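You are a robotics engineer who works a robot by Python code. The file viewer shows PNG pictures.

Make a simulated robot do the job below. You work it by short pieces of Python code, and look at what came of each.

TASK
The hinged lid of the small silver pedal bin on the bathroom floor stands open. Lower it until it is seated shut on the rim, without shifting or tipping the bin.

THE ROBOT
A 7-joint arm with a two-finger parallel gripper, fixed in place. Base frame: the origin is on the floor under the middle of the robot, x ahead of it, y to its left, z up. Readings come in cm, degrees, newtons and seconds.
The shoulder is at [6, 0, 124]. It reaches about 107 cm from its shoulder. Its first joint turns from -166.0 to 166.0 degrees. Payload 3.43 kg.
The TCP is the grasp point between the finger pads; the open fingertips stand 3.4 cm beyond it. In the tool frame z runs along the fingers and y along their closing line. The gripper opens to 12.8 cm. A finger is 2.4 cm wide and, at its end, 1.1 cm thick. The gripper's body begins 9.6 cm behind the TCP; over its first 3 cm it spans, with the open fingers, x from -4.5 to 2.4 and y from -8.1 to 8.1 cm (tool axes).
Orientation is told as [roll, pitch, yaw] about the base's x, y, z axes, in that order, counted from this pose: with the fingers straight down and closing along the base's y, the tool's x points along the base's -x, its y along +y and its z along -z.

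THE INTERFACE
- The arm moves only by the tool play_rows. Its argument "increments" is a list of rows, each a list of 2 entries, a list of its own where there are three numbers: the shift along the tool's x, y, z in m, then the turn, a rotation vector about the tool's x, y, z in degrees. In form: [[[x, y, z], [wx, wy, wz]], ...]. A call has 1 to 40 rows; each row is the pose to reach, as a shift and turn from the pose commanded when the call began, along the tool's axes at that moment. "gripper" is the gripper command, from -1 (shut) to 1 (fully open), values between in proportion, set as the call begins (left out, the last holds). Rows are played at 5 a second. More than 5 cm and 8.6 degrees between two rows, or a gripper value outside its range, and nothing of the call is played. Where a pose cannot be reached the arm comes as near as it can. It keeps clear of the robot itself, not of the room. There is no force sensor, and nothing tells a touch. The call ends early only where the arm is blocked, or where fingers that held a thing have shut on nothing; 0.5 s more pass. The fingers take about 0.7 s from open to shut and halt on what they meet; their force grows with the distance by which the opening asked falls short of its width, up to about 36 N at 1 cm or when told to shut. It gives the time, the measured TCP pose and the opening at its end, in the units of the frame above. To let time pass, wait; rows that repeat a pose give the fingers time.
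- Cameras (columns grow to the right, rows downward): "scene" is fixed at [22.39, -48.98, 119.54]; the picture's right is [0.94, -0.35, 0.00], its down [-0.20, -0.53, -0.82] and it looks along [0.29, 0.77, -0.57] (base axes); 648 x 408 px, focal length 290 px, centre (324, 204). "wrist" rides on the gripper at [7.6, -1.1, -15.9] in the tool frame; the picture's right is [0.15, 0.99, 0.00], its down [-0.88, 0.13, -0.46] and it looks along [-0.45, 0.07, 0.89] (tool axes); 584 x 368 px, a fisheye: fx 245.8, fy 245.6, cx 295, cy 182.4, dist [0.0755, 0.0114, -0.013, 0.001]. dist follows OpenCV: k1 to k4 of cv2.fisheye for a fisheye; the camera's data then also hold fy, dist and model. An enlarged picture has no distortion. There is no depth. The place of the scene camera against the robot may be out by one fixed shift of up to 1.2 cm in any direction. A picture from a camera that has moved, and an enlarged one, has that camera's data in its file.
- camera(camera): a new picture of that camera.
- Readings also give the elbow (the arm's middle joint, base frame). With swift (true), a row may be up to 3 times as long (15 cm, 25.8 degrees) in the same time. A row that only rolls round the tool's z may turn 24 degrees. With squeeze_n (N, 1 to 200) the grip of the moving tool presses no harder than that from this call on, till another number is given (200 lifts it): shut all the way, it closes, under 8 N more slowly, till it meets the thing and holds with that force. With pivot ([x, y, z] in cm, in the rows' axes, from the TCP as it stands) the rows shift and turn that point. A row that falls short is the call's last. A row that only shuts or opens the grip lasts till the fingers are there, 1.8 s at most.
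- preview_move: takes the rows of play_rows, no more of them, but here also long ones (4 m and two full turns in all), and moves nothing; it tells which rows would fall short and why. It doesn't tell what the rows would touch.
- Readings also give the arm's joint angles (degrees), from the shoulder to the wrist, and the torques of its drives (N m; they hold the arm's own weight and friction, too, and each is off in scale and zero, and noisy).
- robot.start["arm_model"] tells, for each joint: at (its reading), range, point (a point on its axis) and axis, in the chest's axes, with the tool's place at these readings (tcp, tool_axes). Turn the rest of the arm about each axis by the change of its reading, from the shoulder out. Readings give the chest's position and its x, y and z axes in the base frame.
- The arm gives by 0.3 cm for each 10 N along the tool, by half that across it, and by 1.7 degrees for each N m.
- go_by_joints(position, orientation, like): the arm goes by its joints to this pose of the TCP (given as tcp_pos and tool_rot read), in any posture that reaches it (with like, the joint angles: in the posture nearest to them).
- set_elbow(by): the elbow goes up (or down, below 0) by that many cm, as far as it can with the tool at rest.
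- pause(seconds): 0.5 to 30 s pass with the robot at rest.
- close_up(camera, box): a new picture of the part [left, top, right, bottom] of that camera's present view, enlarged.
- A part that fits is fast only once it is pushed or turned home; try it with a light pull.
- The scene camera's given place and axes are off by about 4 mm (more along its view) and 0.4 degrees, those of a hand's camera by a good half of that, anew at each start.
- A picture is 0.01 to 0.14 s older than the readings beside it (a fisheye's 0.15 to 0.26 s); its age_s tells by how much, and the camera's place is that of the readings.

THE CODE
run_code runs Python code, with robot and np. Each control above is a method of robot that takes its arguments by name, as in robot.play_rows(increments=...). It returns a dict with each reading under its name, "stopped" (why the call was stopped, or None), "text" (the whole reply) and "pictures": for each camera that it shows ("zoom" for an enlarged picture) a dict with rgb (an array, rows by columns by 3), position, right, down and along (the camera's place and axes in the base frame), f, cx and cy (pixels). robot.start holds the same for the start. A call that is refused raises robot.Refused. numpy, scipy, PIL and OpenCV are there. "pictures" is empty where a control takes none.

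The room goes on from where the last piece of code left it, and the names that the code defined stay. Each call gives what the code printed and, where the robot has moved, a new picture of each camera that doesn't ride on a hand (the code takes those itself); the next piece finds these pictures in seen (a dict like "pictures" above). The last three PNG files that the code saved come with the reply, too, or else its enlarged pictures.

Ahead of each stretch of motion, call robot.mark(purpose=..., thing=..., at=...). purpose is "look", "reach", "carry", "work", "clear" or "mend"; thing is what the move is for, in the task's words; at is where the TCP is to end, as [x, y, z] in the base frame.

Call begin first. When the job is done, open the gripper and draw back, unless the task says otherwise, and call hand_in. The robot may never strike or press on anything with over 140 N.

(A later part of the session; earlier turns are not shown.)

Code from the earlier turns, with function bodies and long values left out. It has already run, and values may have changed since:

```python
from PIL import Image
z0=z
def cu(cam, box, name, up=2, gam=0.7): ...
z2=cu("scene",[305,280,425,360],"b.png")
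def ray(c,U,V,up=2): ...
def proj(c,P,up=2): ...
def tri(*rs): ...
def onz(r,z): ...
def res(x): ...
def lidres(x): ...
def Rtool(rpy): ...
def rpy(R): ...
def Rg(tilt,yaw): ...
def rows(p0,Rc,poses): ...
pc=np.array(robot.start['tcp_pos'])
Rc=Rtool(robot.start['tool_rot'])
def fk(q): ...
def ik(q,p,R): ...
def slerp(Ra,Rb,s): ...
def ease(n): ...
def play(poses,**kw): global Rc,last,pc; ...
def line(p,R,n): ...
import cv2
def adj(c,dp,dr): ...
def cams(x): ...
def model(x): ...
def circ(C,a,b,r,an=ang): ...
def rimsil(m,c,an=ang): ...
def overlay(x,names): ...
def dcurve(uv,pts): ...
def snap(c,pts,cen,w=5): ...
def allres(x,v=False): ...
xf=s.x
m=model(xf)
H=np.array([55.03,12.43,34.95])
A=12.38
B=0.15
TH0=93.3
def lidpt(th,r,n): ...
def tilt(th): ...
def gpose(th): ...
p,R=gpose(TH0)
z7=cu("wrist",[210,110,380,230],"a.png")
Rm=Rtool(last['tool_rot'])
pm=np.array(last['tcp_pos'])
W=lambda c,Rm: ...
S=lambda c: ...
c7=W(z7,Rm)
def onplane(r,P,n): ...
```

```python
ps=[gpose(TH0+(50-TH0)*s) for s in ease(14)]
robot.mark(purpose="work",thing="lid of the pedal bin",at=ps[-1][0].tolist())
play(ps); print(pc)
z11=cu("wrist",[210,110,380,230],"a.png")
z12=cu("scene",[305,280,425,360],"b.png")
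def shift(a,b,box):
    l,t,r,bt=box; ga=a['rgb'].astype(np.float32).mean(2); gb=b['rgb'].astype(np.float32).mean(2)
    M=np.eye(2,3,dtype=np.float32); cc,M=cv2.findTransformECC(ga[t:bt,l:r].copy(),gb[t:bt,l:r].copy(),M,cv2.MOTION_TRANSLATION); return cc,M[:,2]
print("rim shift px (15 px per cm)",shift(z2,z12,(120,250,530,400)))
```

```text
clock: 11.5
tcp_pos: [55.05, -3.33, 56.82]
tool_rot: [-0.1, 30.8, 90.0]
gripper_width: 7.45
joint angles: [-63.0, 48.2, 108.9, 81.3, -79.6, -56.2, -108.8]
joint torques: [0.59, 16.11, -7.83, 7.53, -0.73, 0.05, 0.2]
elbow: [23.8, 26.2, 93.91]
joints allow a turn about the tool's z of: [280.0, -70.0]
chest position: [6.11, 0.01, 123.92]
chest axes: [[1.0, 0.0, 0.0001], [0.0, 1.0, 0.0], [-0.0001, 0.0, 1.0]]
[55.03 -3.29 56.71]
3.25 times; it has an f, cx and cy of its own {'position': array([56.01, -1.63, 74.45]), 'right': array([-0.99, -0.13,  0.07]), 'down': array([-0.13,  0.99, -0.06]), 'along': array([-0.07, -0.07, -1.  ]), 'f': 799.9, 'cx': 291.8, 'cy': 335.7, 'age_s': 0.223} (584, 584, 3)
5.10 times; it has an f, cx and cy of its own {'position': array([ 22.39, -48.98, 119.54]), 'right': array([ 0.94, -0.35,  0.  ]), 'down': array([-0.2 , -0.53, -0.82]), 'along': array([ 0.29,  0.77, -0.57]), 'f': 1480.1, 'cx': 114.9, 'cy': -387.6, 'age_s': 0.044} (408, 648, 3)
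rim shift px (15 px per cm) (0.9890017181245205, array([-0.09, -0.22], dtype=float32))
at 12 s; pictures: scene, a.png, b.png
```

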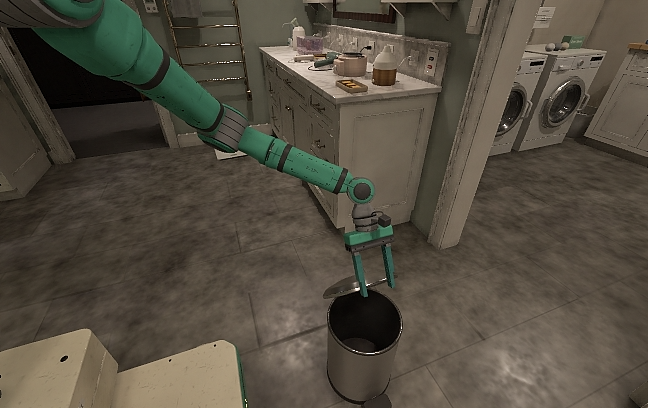

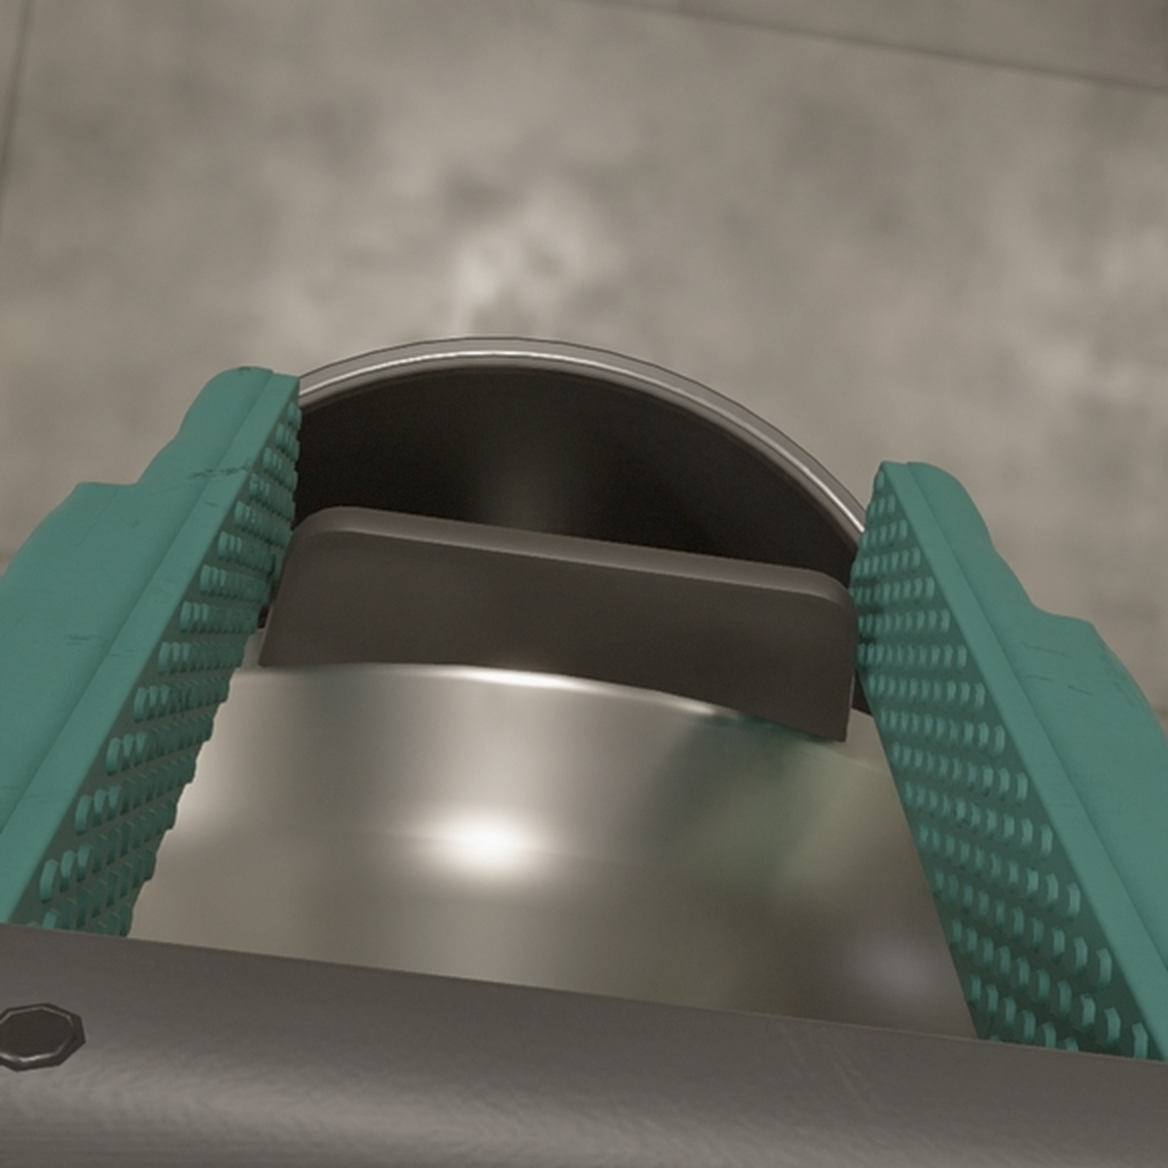

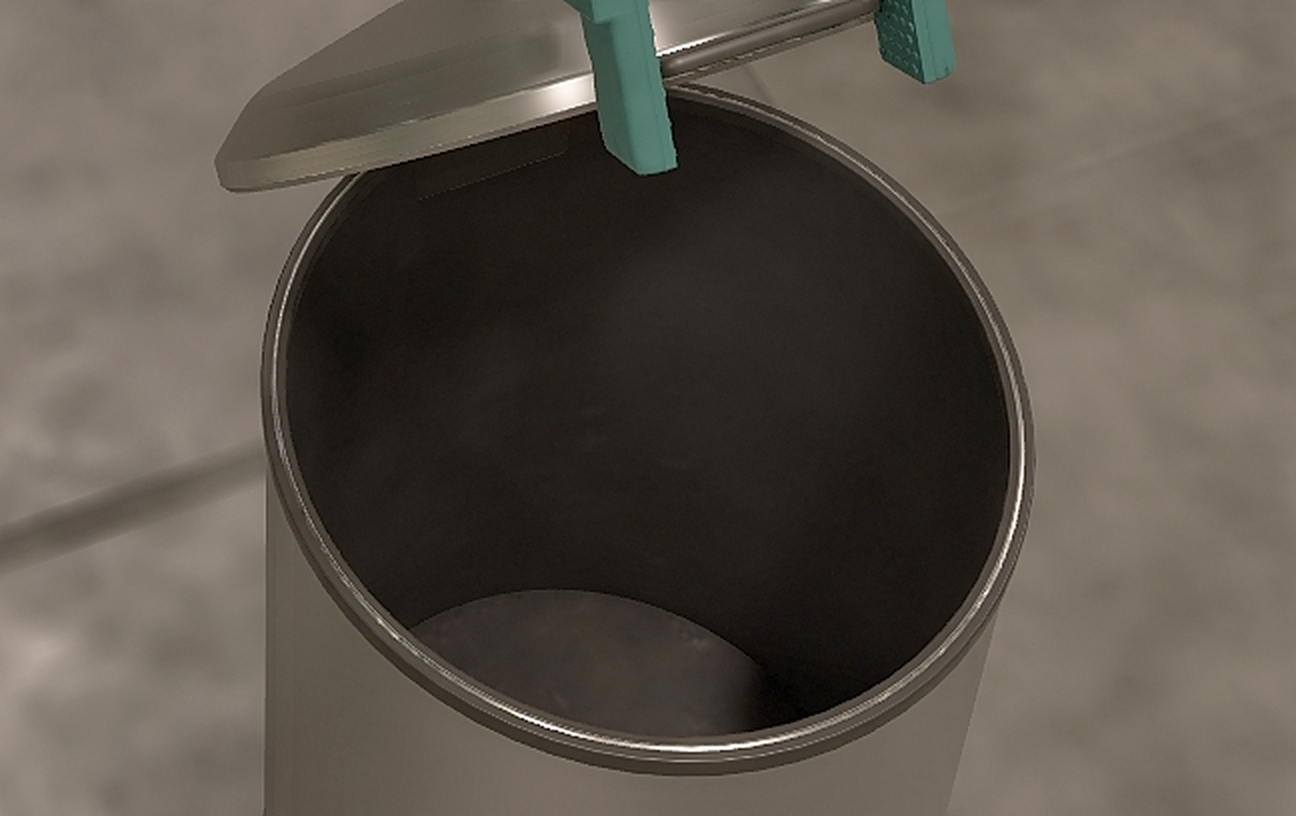

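```python
Rm=Rtool(last['tool_rot']); pm=np.array(last['tcp_pos']); c11=W(z11,Rm)
# tab tip line: intersect planes through x-parallel line from both cameras
def yz(rs):
    Am=[[d[2],-d[1]] for p,d in rs]; b=[d[2]*p[1]-d[1]*p[2] for p,d in rs]; return np.linalg.lstsq(Am,b,rcond=None)[0]
t=yz([ray(c11,575,548),ray(S(z12),770,40)]); P=np.r_[55,t]; print(P,Rm.T@(P-pm),np.linalg.norm((P-H)[1:]),lidpt(50,14.6,.7))
print(np.linalg.norm((lidpt(50,14.6,.7)-H)[1:]))
print(dcurve(proj(c11,rimsil(m,c11)),[(310,374),(400,345),(500,336),(600,345),(700,380),(800,452),(855,515)]))
```

```text
[55.   -4.15 56.17] [0.37 0.05 0.98] 26.925691938769134 [55.03 -4.26 56.16]
26.993386227000123
[ 3.2   7.37  9.   12.72 12.19  4.36 -2.65]
at 12 s; pictures: none, as the robot has not moved
```

```python
ps=[gpose(50+(-0.3-50)*s) for s in ease(19)]
robot.mark(purpose="work",thing="lid of the pedal bin",at=ps[-1][0].tolist())
play(ps); print(pc)
z13=cu("wrist",[210,110,380,230],"a.png")
z14=cu("scene",[305,280,425,360],"b.png")
z15=cu("scene",[280,210,440,408],"c.png")
print("base shift px",shift(z0,z15,(240,335,410,405)))
```

```text
clock: 15.6
tcp_pos: [55.11, -13.99, 37.3]
tool_rot: [0.2, 0.0, 90.2]
gripper_width: 7.45
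joint angles: [-13.1, 39.1, 99.8, 38.9, -57.1, -48.0, -133.5]
joint torques: [-1.86, 17.84, -3.26, 2.91, 0.2, -0.34, 0.18]
elbow: [32.85, 2.23, 90.15]
joints allow a turn about the tool's z of: [310.0, -40.0]
chest position: [6.11, -0.0, 123.92]
chest axes: [[1.0, 0.0, 0.0], [0.0, 1.0, 0.0], [0.0, 0.0, 1.0]]
[ 55.03 -13.91  37.16]
3.25 times; it has an f, cx and cy of its own {'position': array([ 56.14, -21.47,  53.01]), 'right': array([-0.99, -0.15,  0.  ]), 'down': array([-0.13,  0.88,  0.46]), 'along': array([-0.07,  0.45, -0.89]), 'f': 799.9, 'cx': 291.8, 'cy': 335.7, 'age_s': 0.206} (584, 584, 3)
5.10 times; it has an f, cx and cy of its own {'position': array([ 22.39, -48.98, 119.54]), 'right': array([ 0.94, -0.35,  0.  ]), 'down': array([-0.2 , -0.53, -0.82]), 'along': array([ 0.29,  0.77, -0.57]), 'f': 1480.1, 'cx': 114.9, 'cy': -387.6, 'age_s': 0.027} (408, 648, 3)
2.06 times; it has an f, cx and cy of its own {'position': array([ 22.39, -48.98, 119.54]), 'right': array([ 0.94, -0.35,  0.  ]), 'down': array([-0.2 , -0.53, -0.82]), 'along': array([ 0.29,  0.77, -0.57]), 'f': 598.0, 'cx': 249.8, 'cy': -12.4, 'age_s': 0.027} (408, 648, 3)
base shift px (0.9980567342900395, array([-0.04, -0.09], dtype=float32))
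at 16 s; pictures: scene, a.png, b.png, c.png
```

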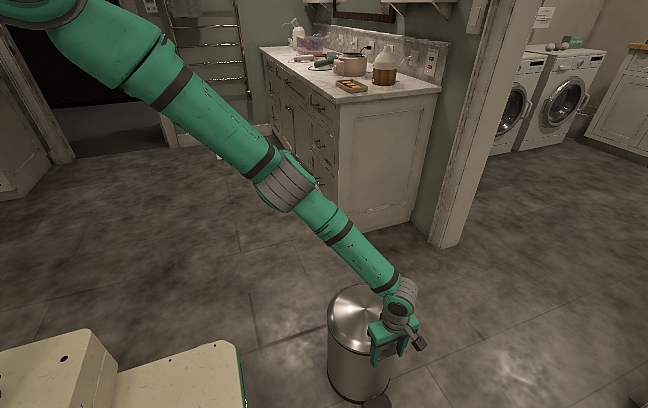

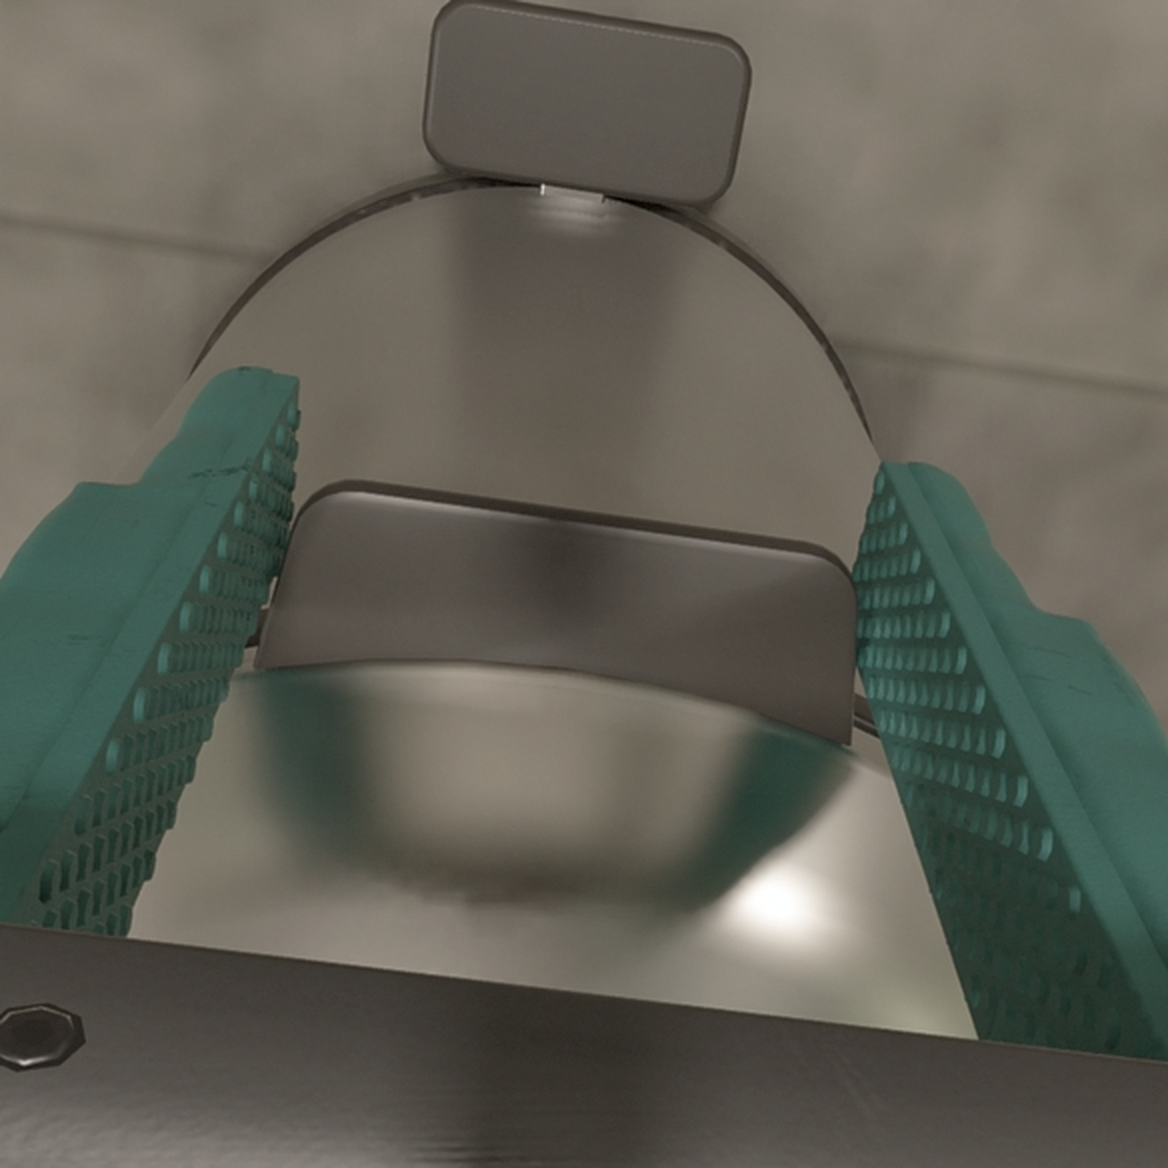

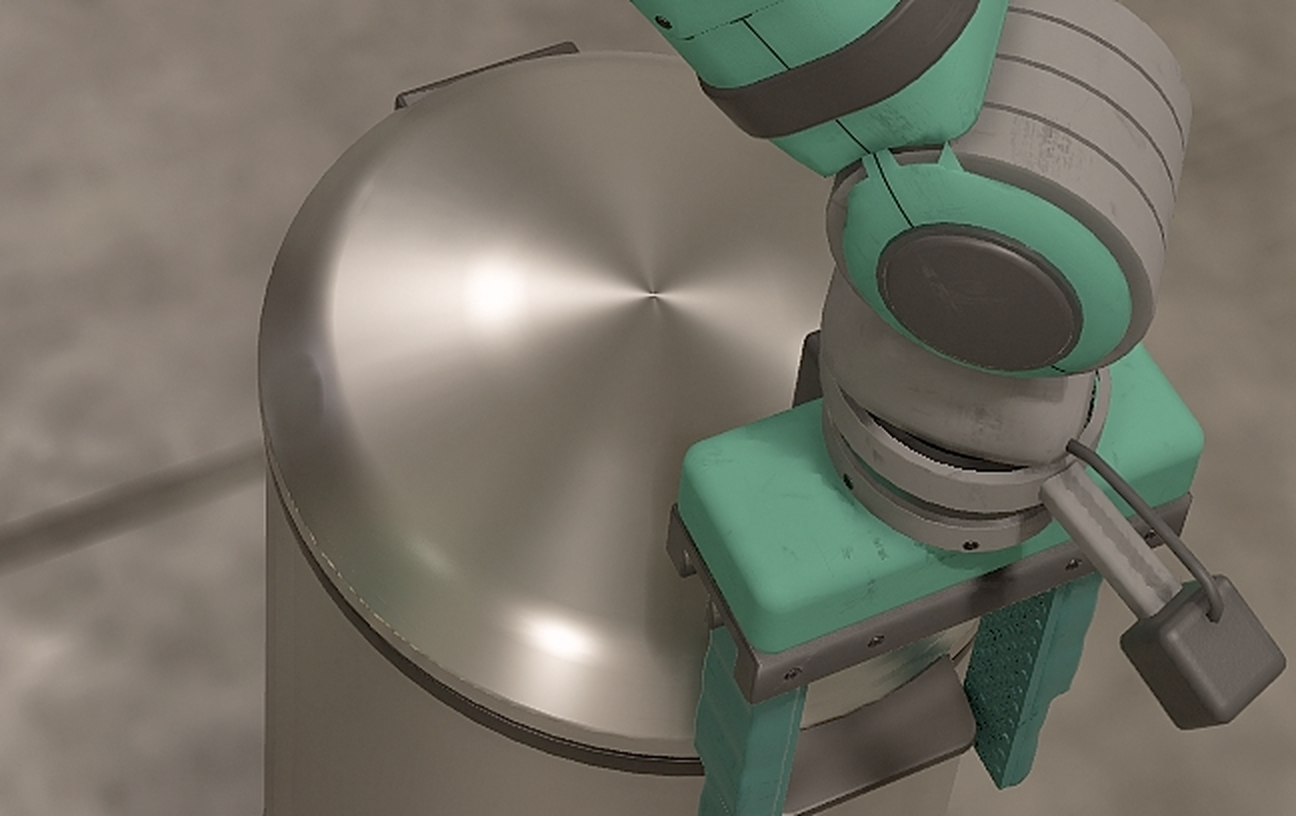

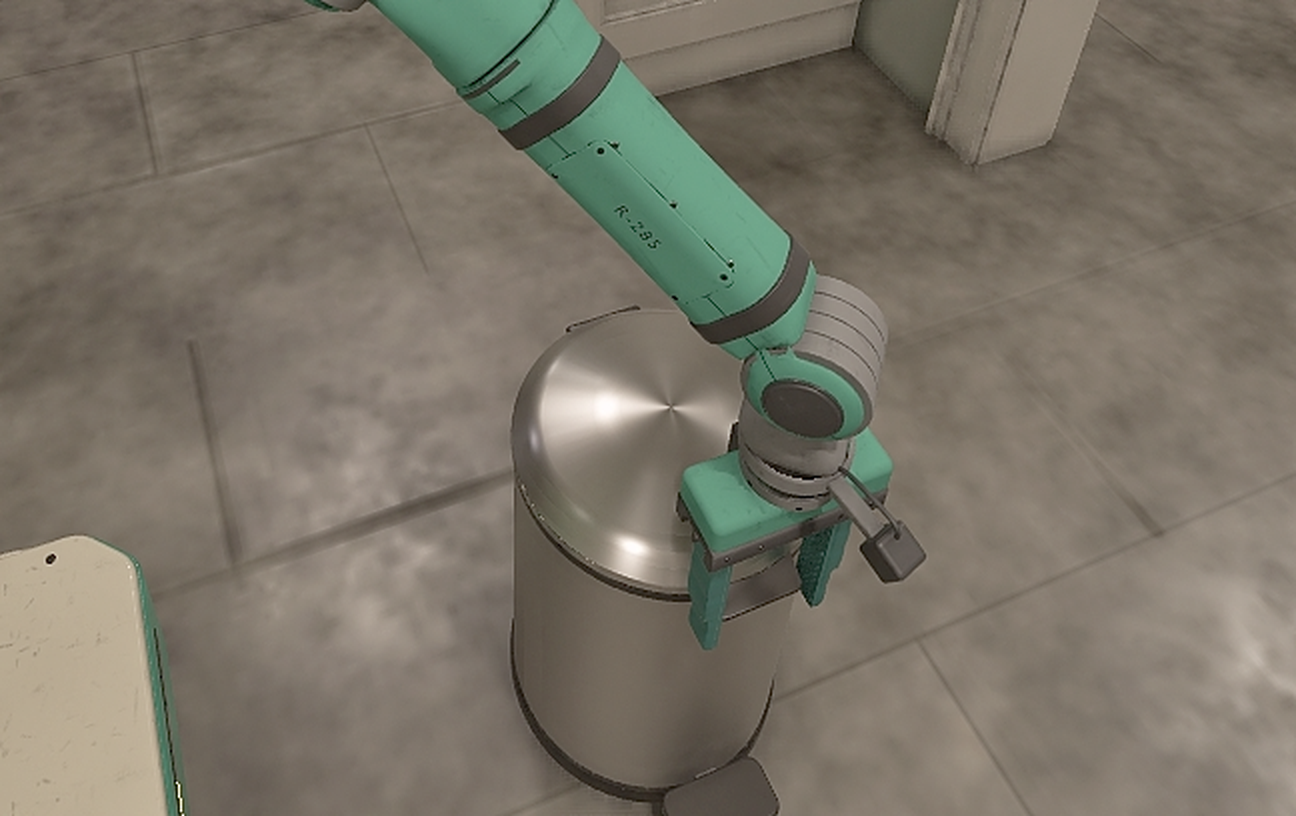

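```python
def crop(z,b,k=5): 
    im=(255*(z['rgb'][b[1]:b[3],b[0]:b[2]]/255.)**0.55).astype(np.uint8); return cv2.resize(im,None,fx=k,fy=k,interpolation=cv2.INTER_CUBIC)
b=(220,320,360,400)
Image.fromarray(np.hstack([crop(z2,b),crop(z14,b)[:,::-1]])).save("a.png")
w=robot.camera(camera="wrist")["pictures"]["wrist"]
Image.fromarray((255*(w['rgb']/255.)**0.7).astype(np.uint8)).resize((1168,736),Image.LANCZOS).save("w.png")
z16=cu("wrist",[315,165,365,215],"b.png")
```

```text
8.86 times; it has an f, cx and cy of its own {'position': array([ 56.14, -21.47,  53.01]), 'right': array([-0.99, -0.15,  0.  ]), 'down': array([-0.13,  0.88,  0.46]), 'along': array([-0.07,  0.45, -0.89]), 'f': 2178.6, 'cx': -115.4, 'cy': 222.8, 'age_s': 0.206} (584, 584, 3)
at 16 s; pictures: a.png, w.png, b.png
```

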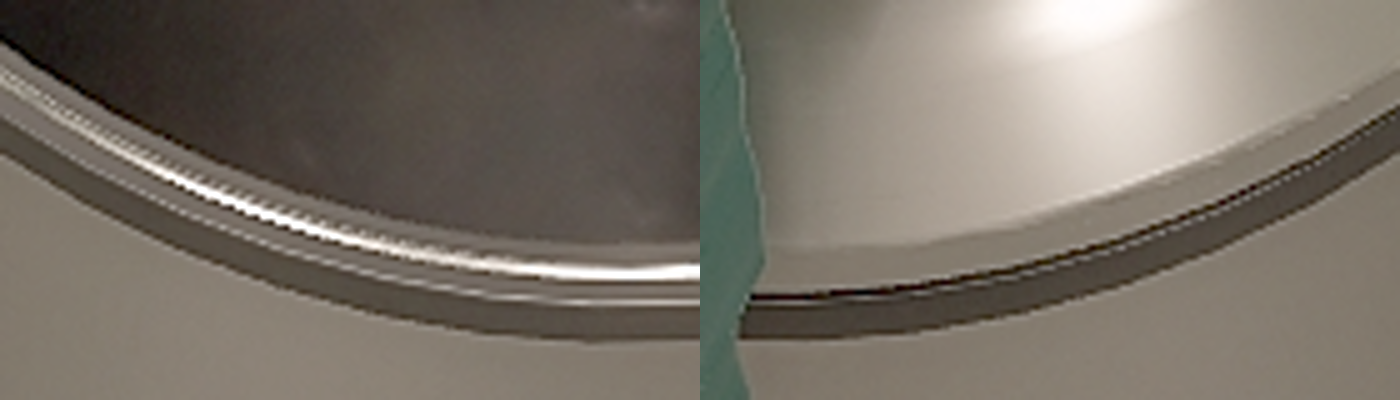

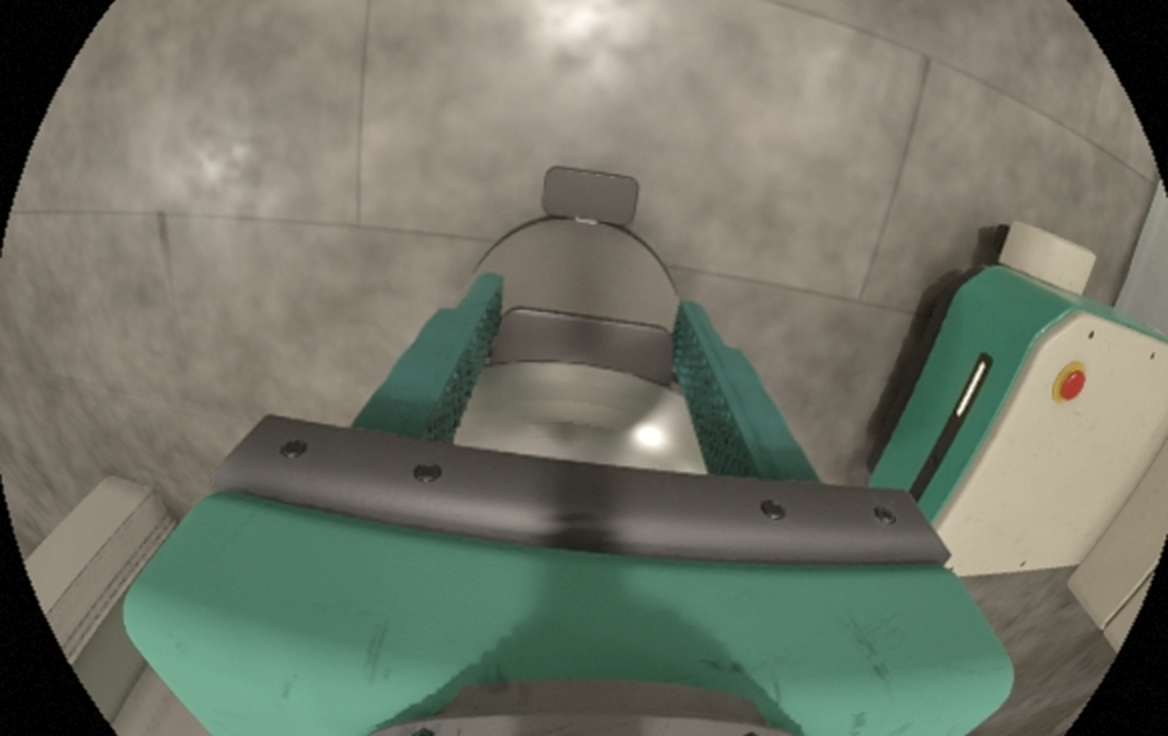

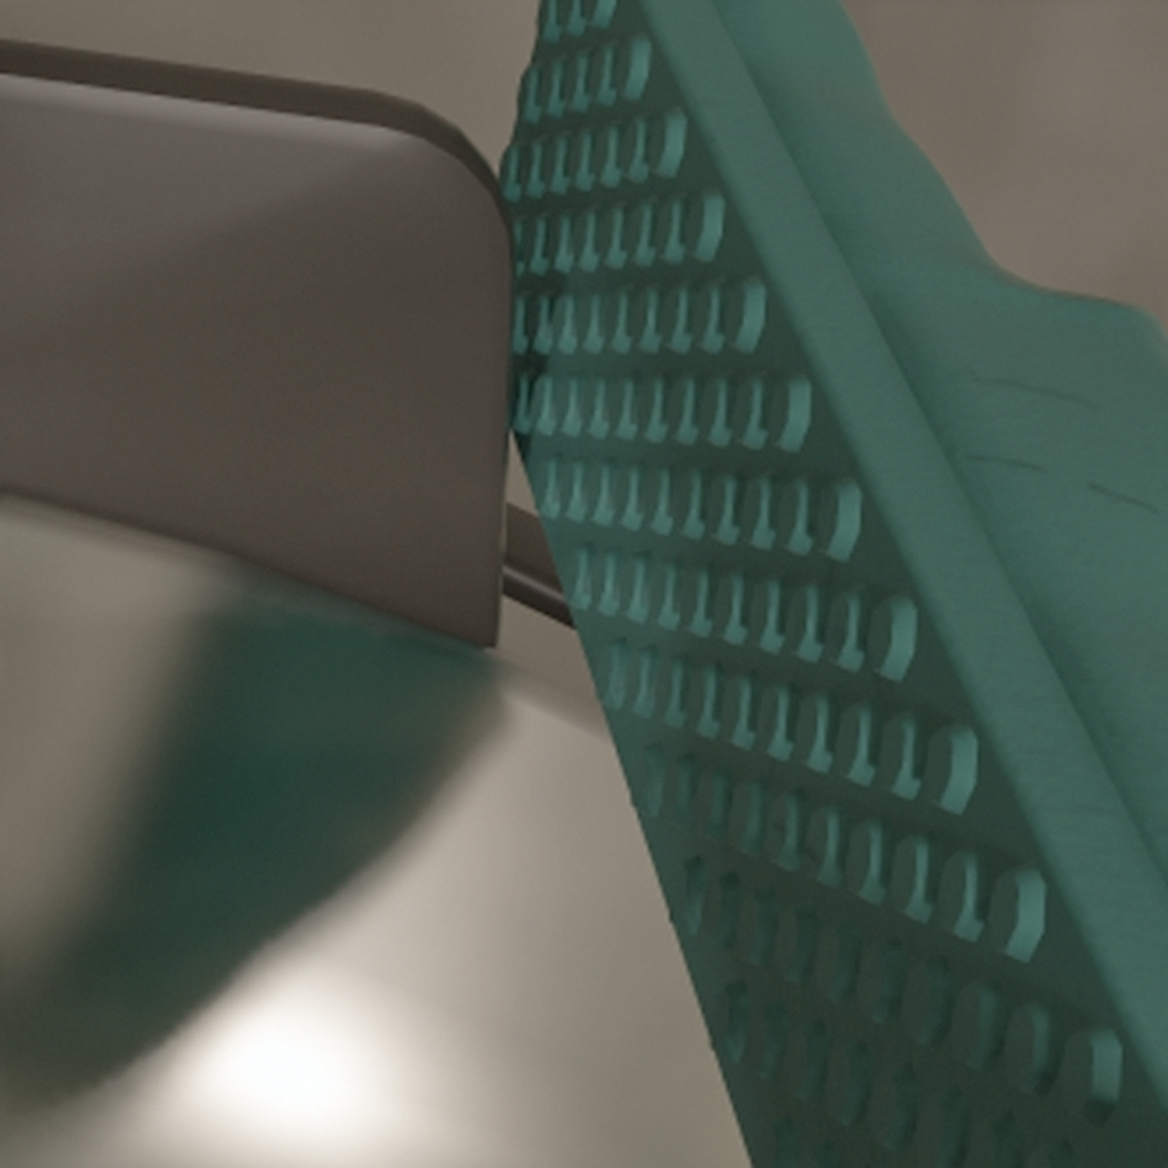

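```python
p=pc+[0,0,-0.35]
robot.mark(purpose="work",thing="lid of the pedal bin",at=p.tolist())
play(line(p,Rc,2)); print(pc)
z17=cu("scene",[305,280,425,360],"c.png")
Image.fromarray(np.hstack([crop(z14,(210,320,350,400)),crop(z17,(210,320,350,400))[:,::-1]])).save("a.png")
z18=cu("wrist",[315,165,365,215],"b.png")
print("apex",shift(z14,z17,(310,132,345,162)),"hand",shift(z14,z17,(340,300,480,350)))
```

```text
clock: 16.2
tcp_pos: [55.0, -13.92, 37.05]
tool_rot: [0.1, -0.2, 90.1]
gripper_width: 7.46
joint angles: [-12.3, 39.0, 99.4, 37.9, -57.4, -47.6, -133.1]
joint torques: [-0.53, 16.87, -4.44, 3.64, -0.2, -0.22, 0.25]
elbow: [33.27, 1.82, 89.85]
joints allow a turn about the tool's z of: [310.0, -40.0]
chest position: [6.11, -0.0, 123.92]
chest axes: [[1.0, 0.0, 0.0001], [0.0, 1.0, 0.0001], [-0.0001, -0.0001, 1.0]]
[ 55.03 -13.91  36.81]
5.10 times; it has an f, cx and cy of its own {'position': array([ 22.39, -48.98, 119.54]), 'right': array([ 0.94, -0.35,  0.  ]), 'down': array([-0.2 , -0.53, -0.82]), 'along': array([ 0.29,  0.77, -0.57]), 'f': 1480.1, 'cx': 114.9, 'cy': -387.6, 'age_s': 0.041} (408, 648, 3)
8.86 times; it has an f, cx and cy of its own {'position': array([ 56.26, -21.69,  52.9 ]), 'right': array([-0.99, -0.15,  0.  ]), 'down': array([-0.13,  0.88,  0.46]), 'along': array([-0.07,  0.45, -0.89]), 'f': 2178.6, 'cx': -115.4, 'cy': 222.8, 'age_s': 0.22} (584, 584, 3)
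apex (0.9810258096758329, array([0.05, 1.36], dtype=float32)) hand (0.9857219064210305, array([-0.42,  2.82], dtype=float32))
at 16 s; pictures: scene, c.png, a.png, b.png
```

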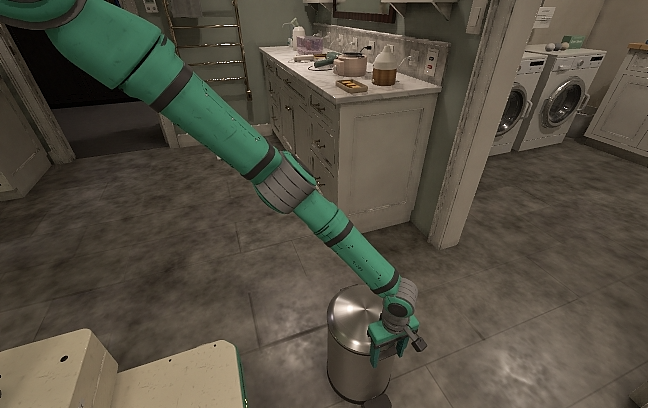

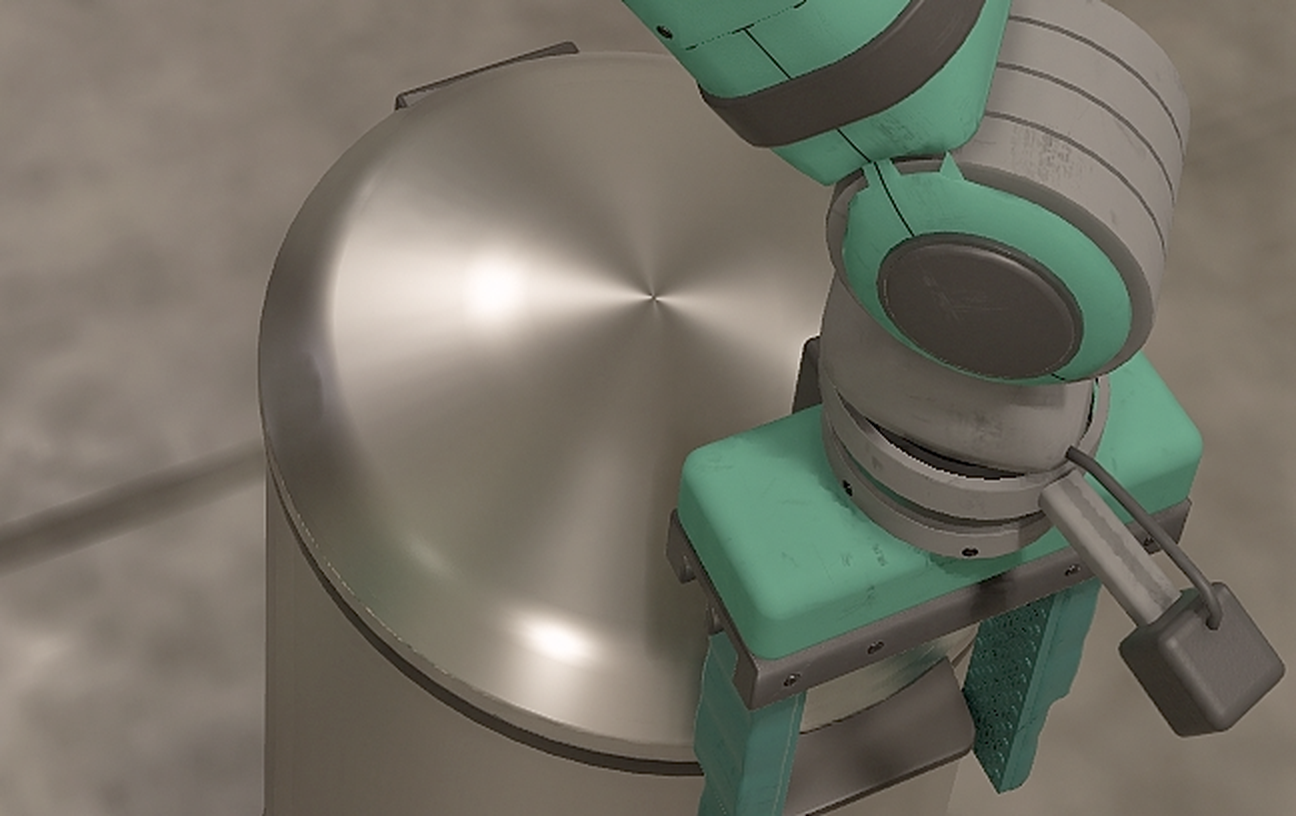

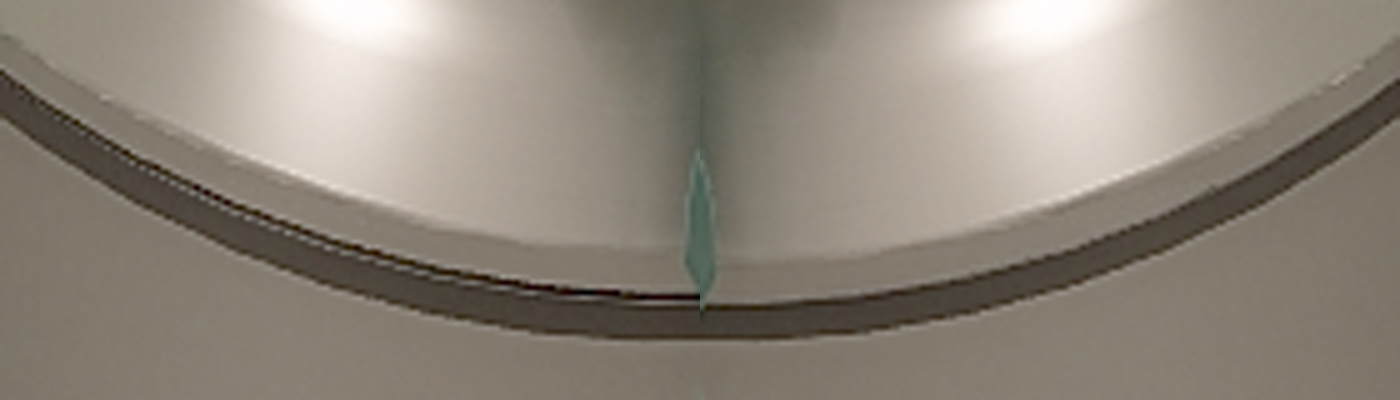

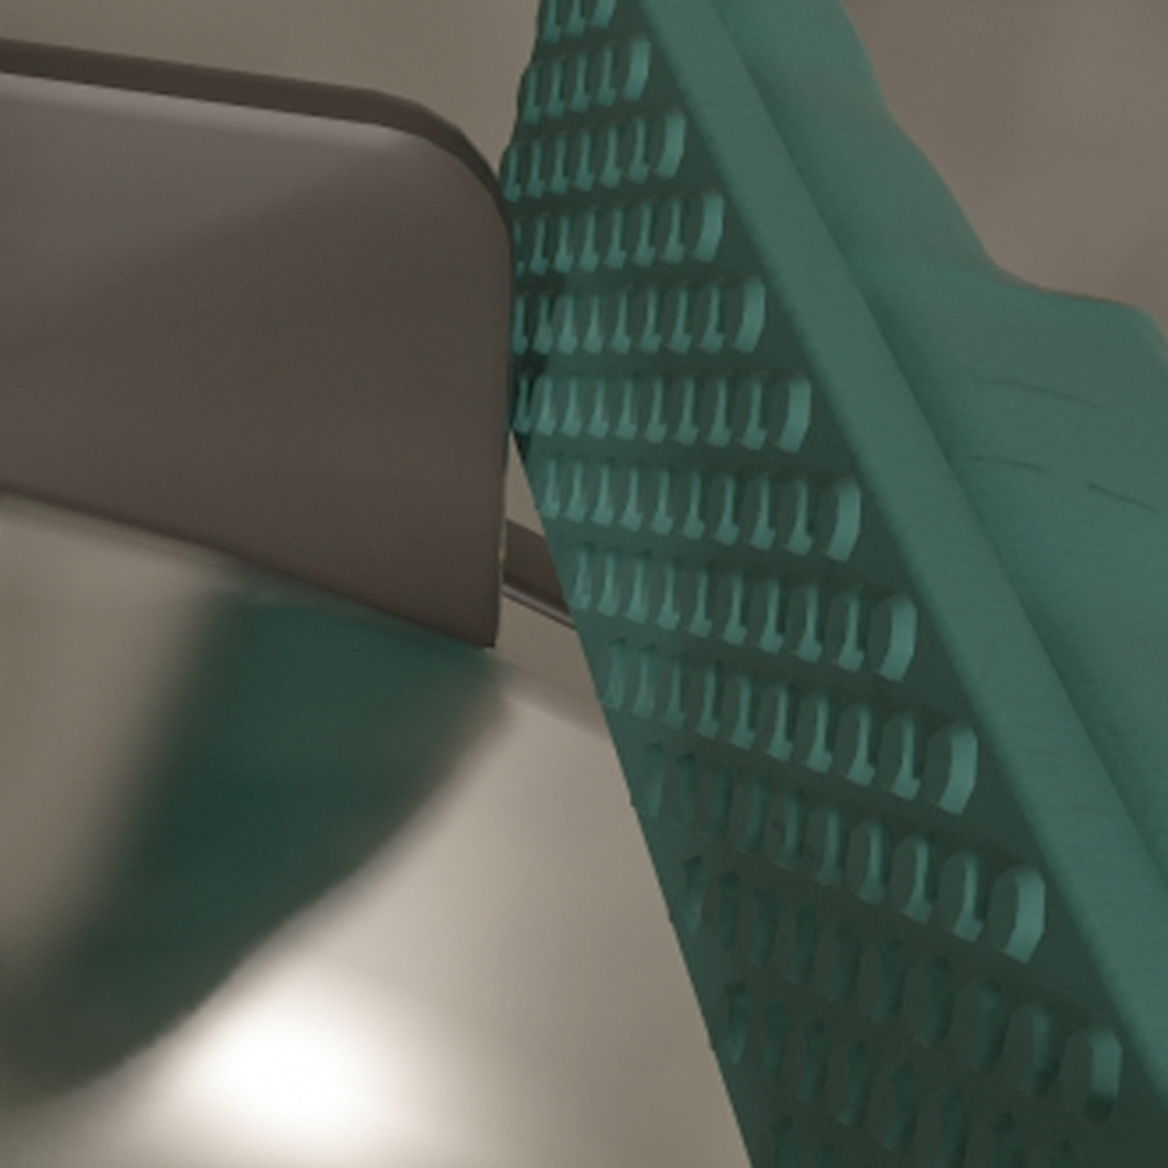

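```python
p=pc+[-1,-5,17]
robot.mark(purpose="clear",thing="lid of the pedal bin",at=p.tolist())
play([(pc,Rc)]*2+line(p,Rc,8),gripper=1,squeeze_n=200)
z19=cu("scene",[305,280,425,360],"a.png")
z20=cu("wrist",[190,120,390,260],"b.png")
z21=cu("scene",[280,210,440,408],"c.png")
print("apex",shift(z17,z19,(310,132,345,162)),"base",shift(z0,z21,(240,335,410,405)))
```

```text
clock: 19.0
tcp_pos: [54.01, -18.64, 54.08]
tool_rot: [0.1, -0.2, 90.1]
gripper_width: 12.79
joint angles: [-28.1, 49.6, 107.6, 79.2, -50.7, -69.9, -155.1]
joint torques: [1.12, 15.75, -8.09, 7.02, -0.3, 0.13, 0.22]
elbow: [36.3, 11.79, 94.89]
joints allow a turn about the tool's z of: [340.0, -40.0]
chest position: [6.11, 0.01, 123.92]
chest axes: [[1.0, -0.0001, 0.0], [0.0001, 1.0, 0.0], [0.0, 0.0, 1.0]]
5.10 times; it has an f, cx and cy of its own {'position': array([ 22.39, -48.98, 119.54]), 'right': array([ 0.94, -0.35,  0.  ]), 'down': array([-0.2 , -0.53, -0.82]), 'along': array([ 0.29,  0.77, -0.57]), 'f': 1480.1, 'cx': 114.9, 'cy': -387.6, 'age_s': 0.03} (408, 648, 3)
2.72 times; it has an f, cx and cy of its own {'position': array([ 55.19, -26.45,  69.82]), 'right': array([-0.99, -0.15,  0.  ]), 'down': array([-0.13,  0.88,  0.46]), 'along': array([-0.07,  0.45, -0.89]), 'f': 668.3, 'cx': 307.6, 'cy': 268.7, 'age_s': 0.209} (584, 584, 3)
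2.06 times; it has an f, cx and cy of its own {'position': array([ 22.39, -48.98, 119.54]), 'right': array([ 0.94, -0.35,  0.  ]), 'down': array([-0.2 , -0.53, -0.82]), 'along': array([ 0.29,  0.77, -0.57]), 'f': 598.0, 'cx': 249.8, 'cy': -12.4, 'age_s': 0.03} (408, 648, 3)
apex (0.9982674097082559, array([-0.01,  0.  ], dtype=float32)) base (0.9921134880309754, array([-0.12, -0.08], dtype=float32))
at 19 s; pictures: scene, a.png, b.png, c.png
```

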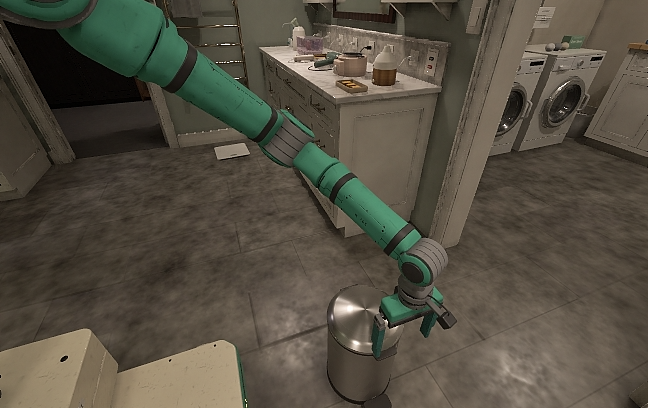

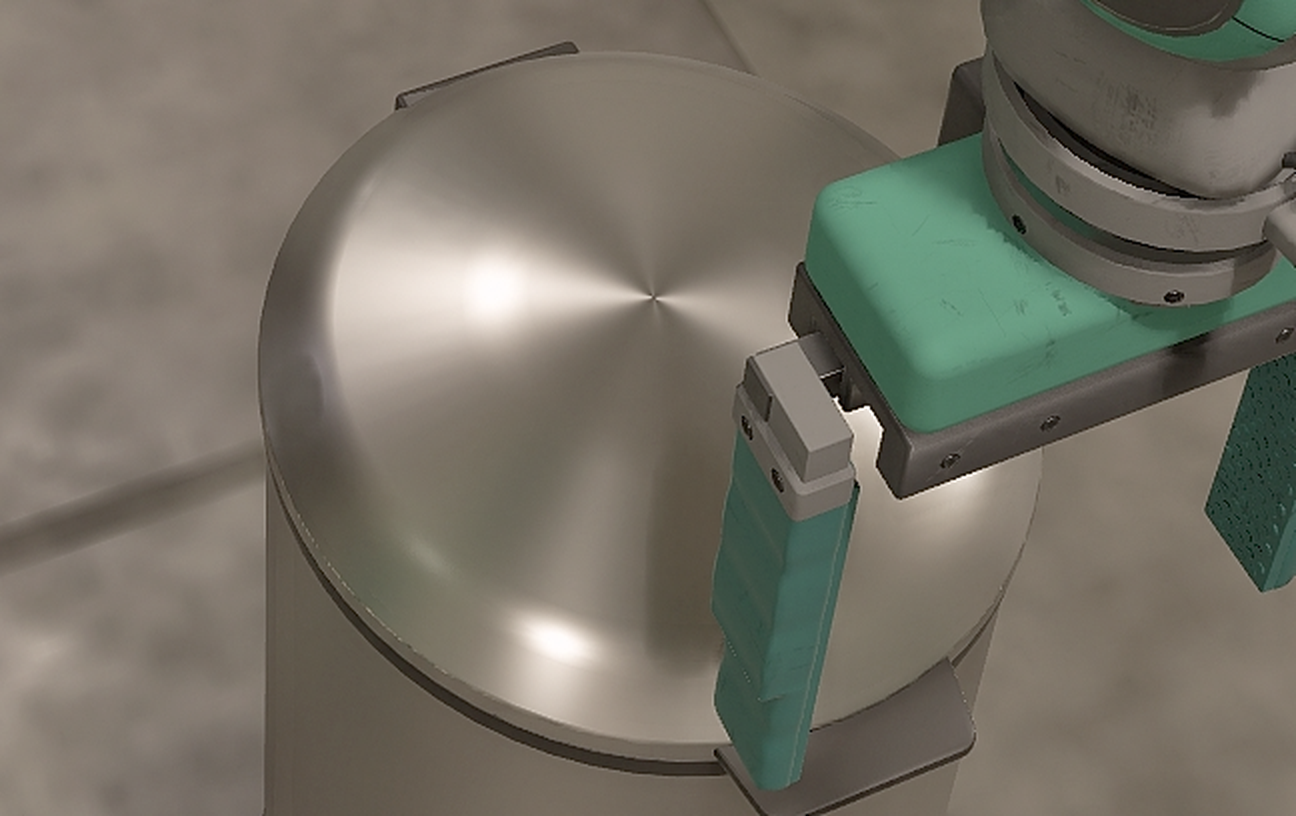

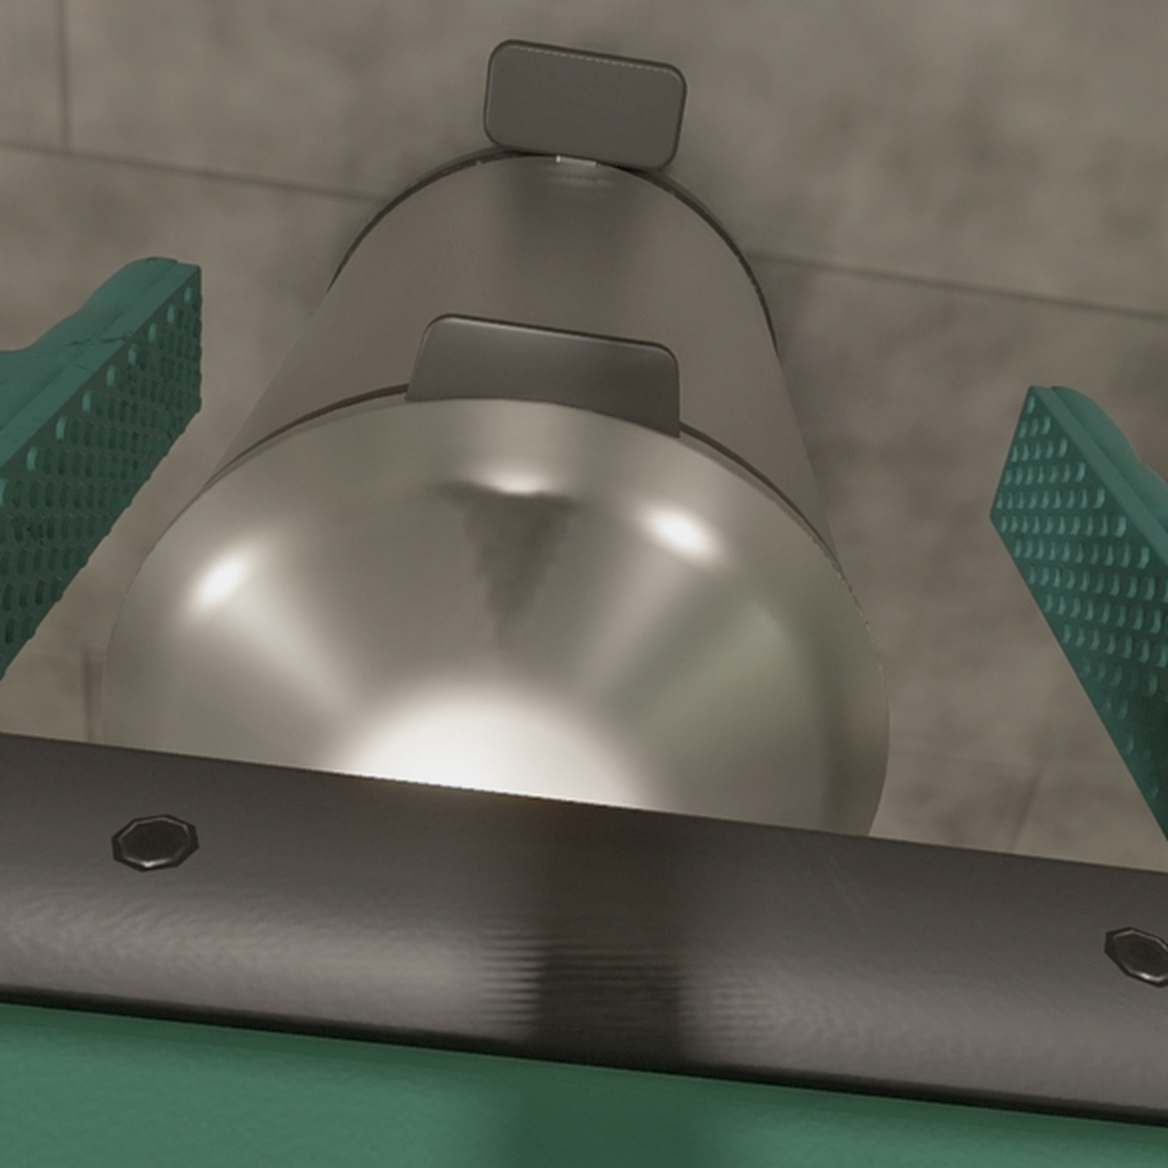

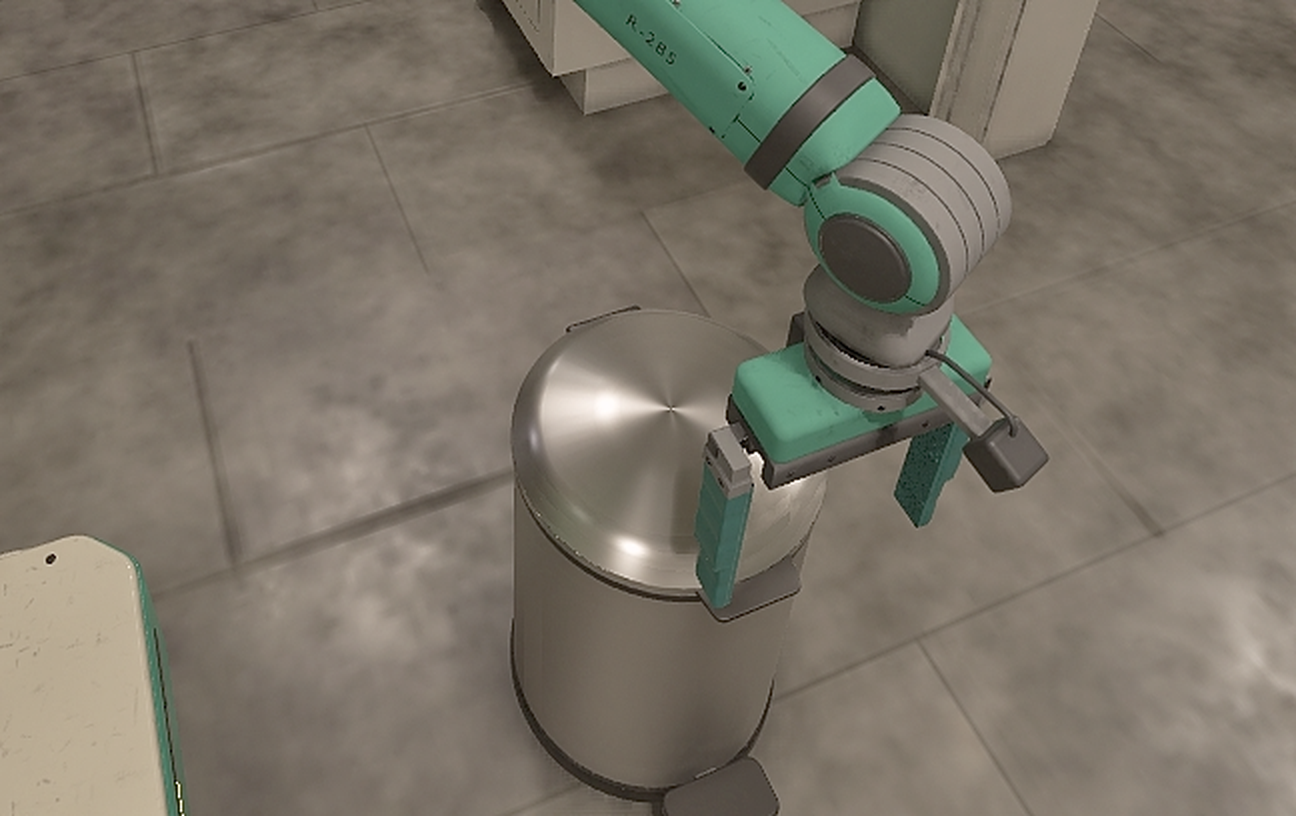

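Request:
hand_in()

```text
Handed in.
```

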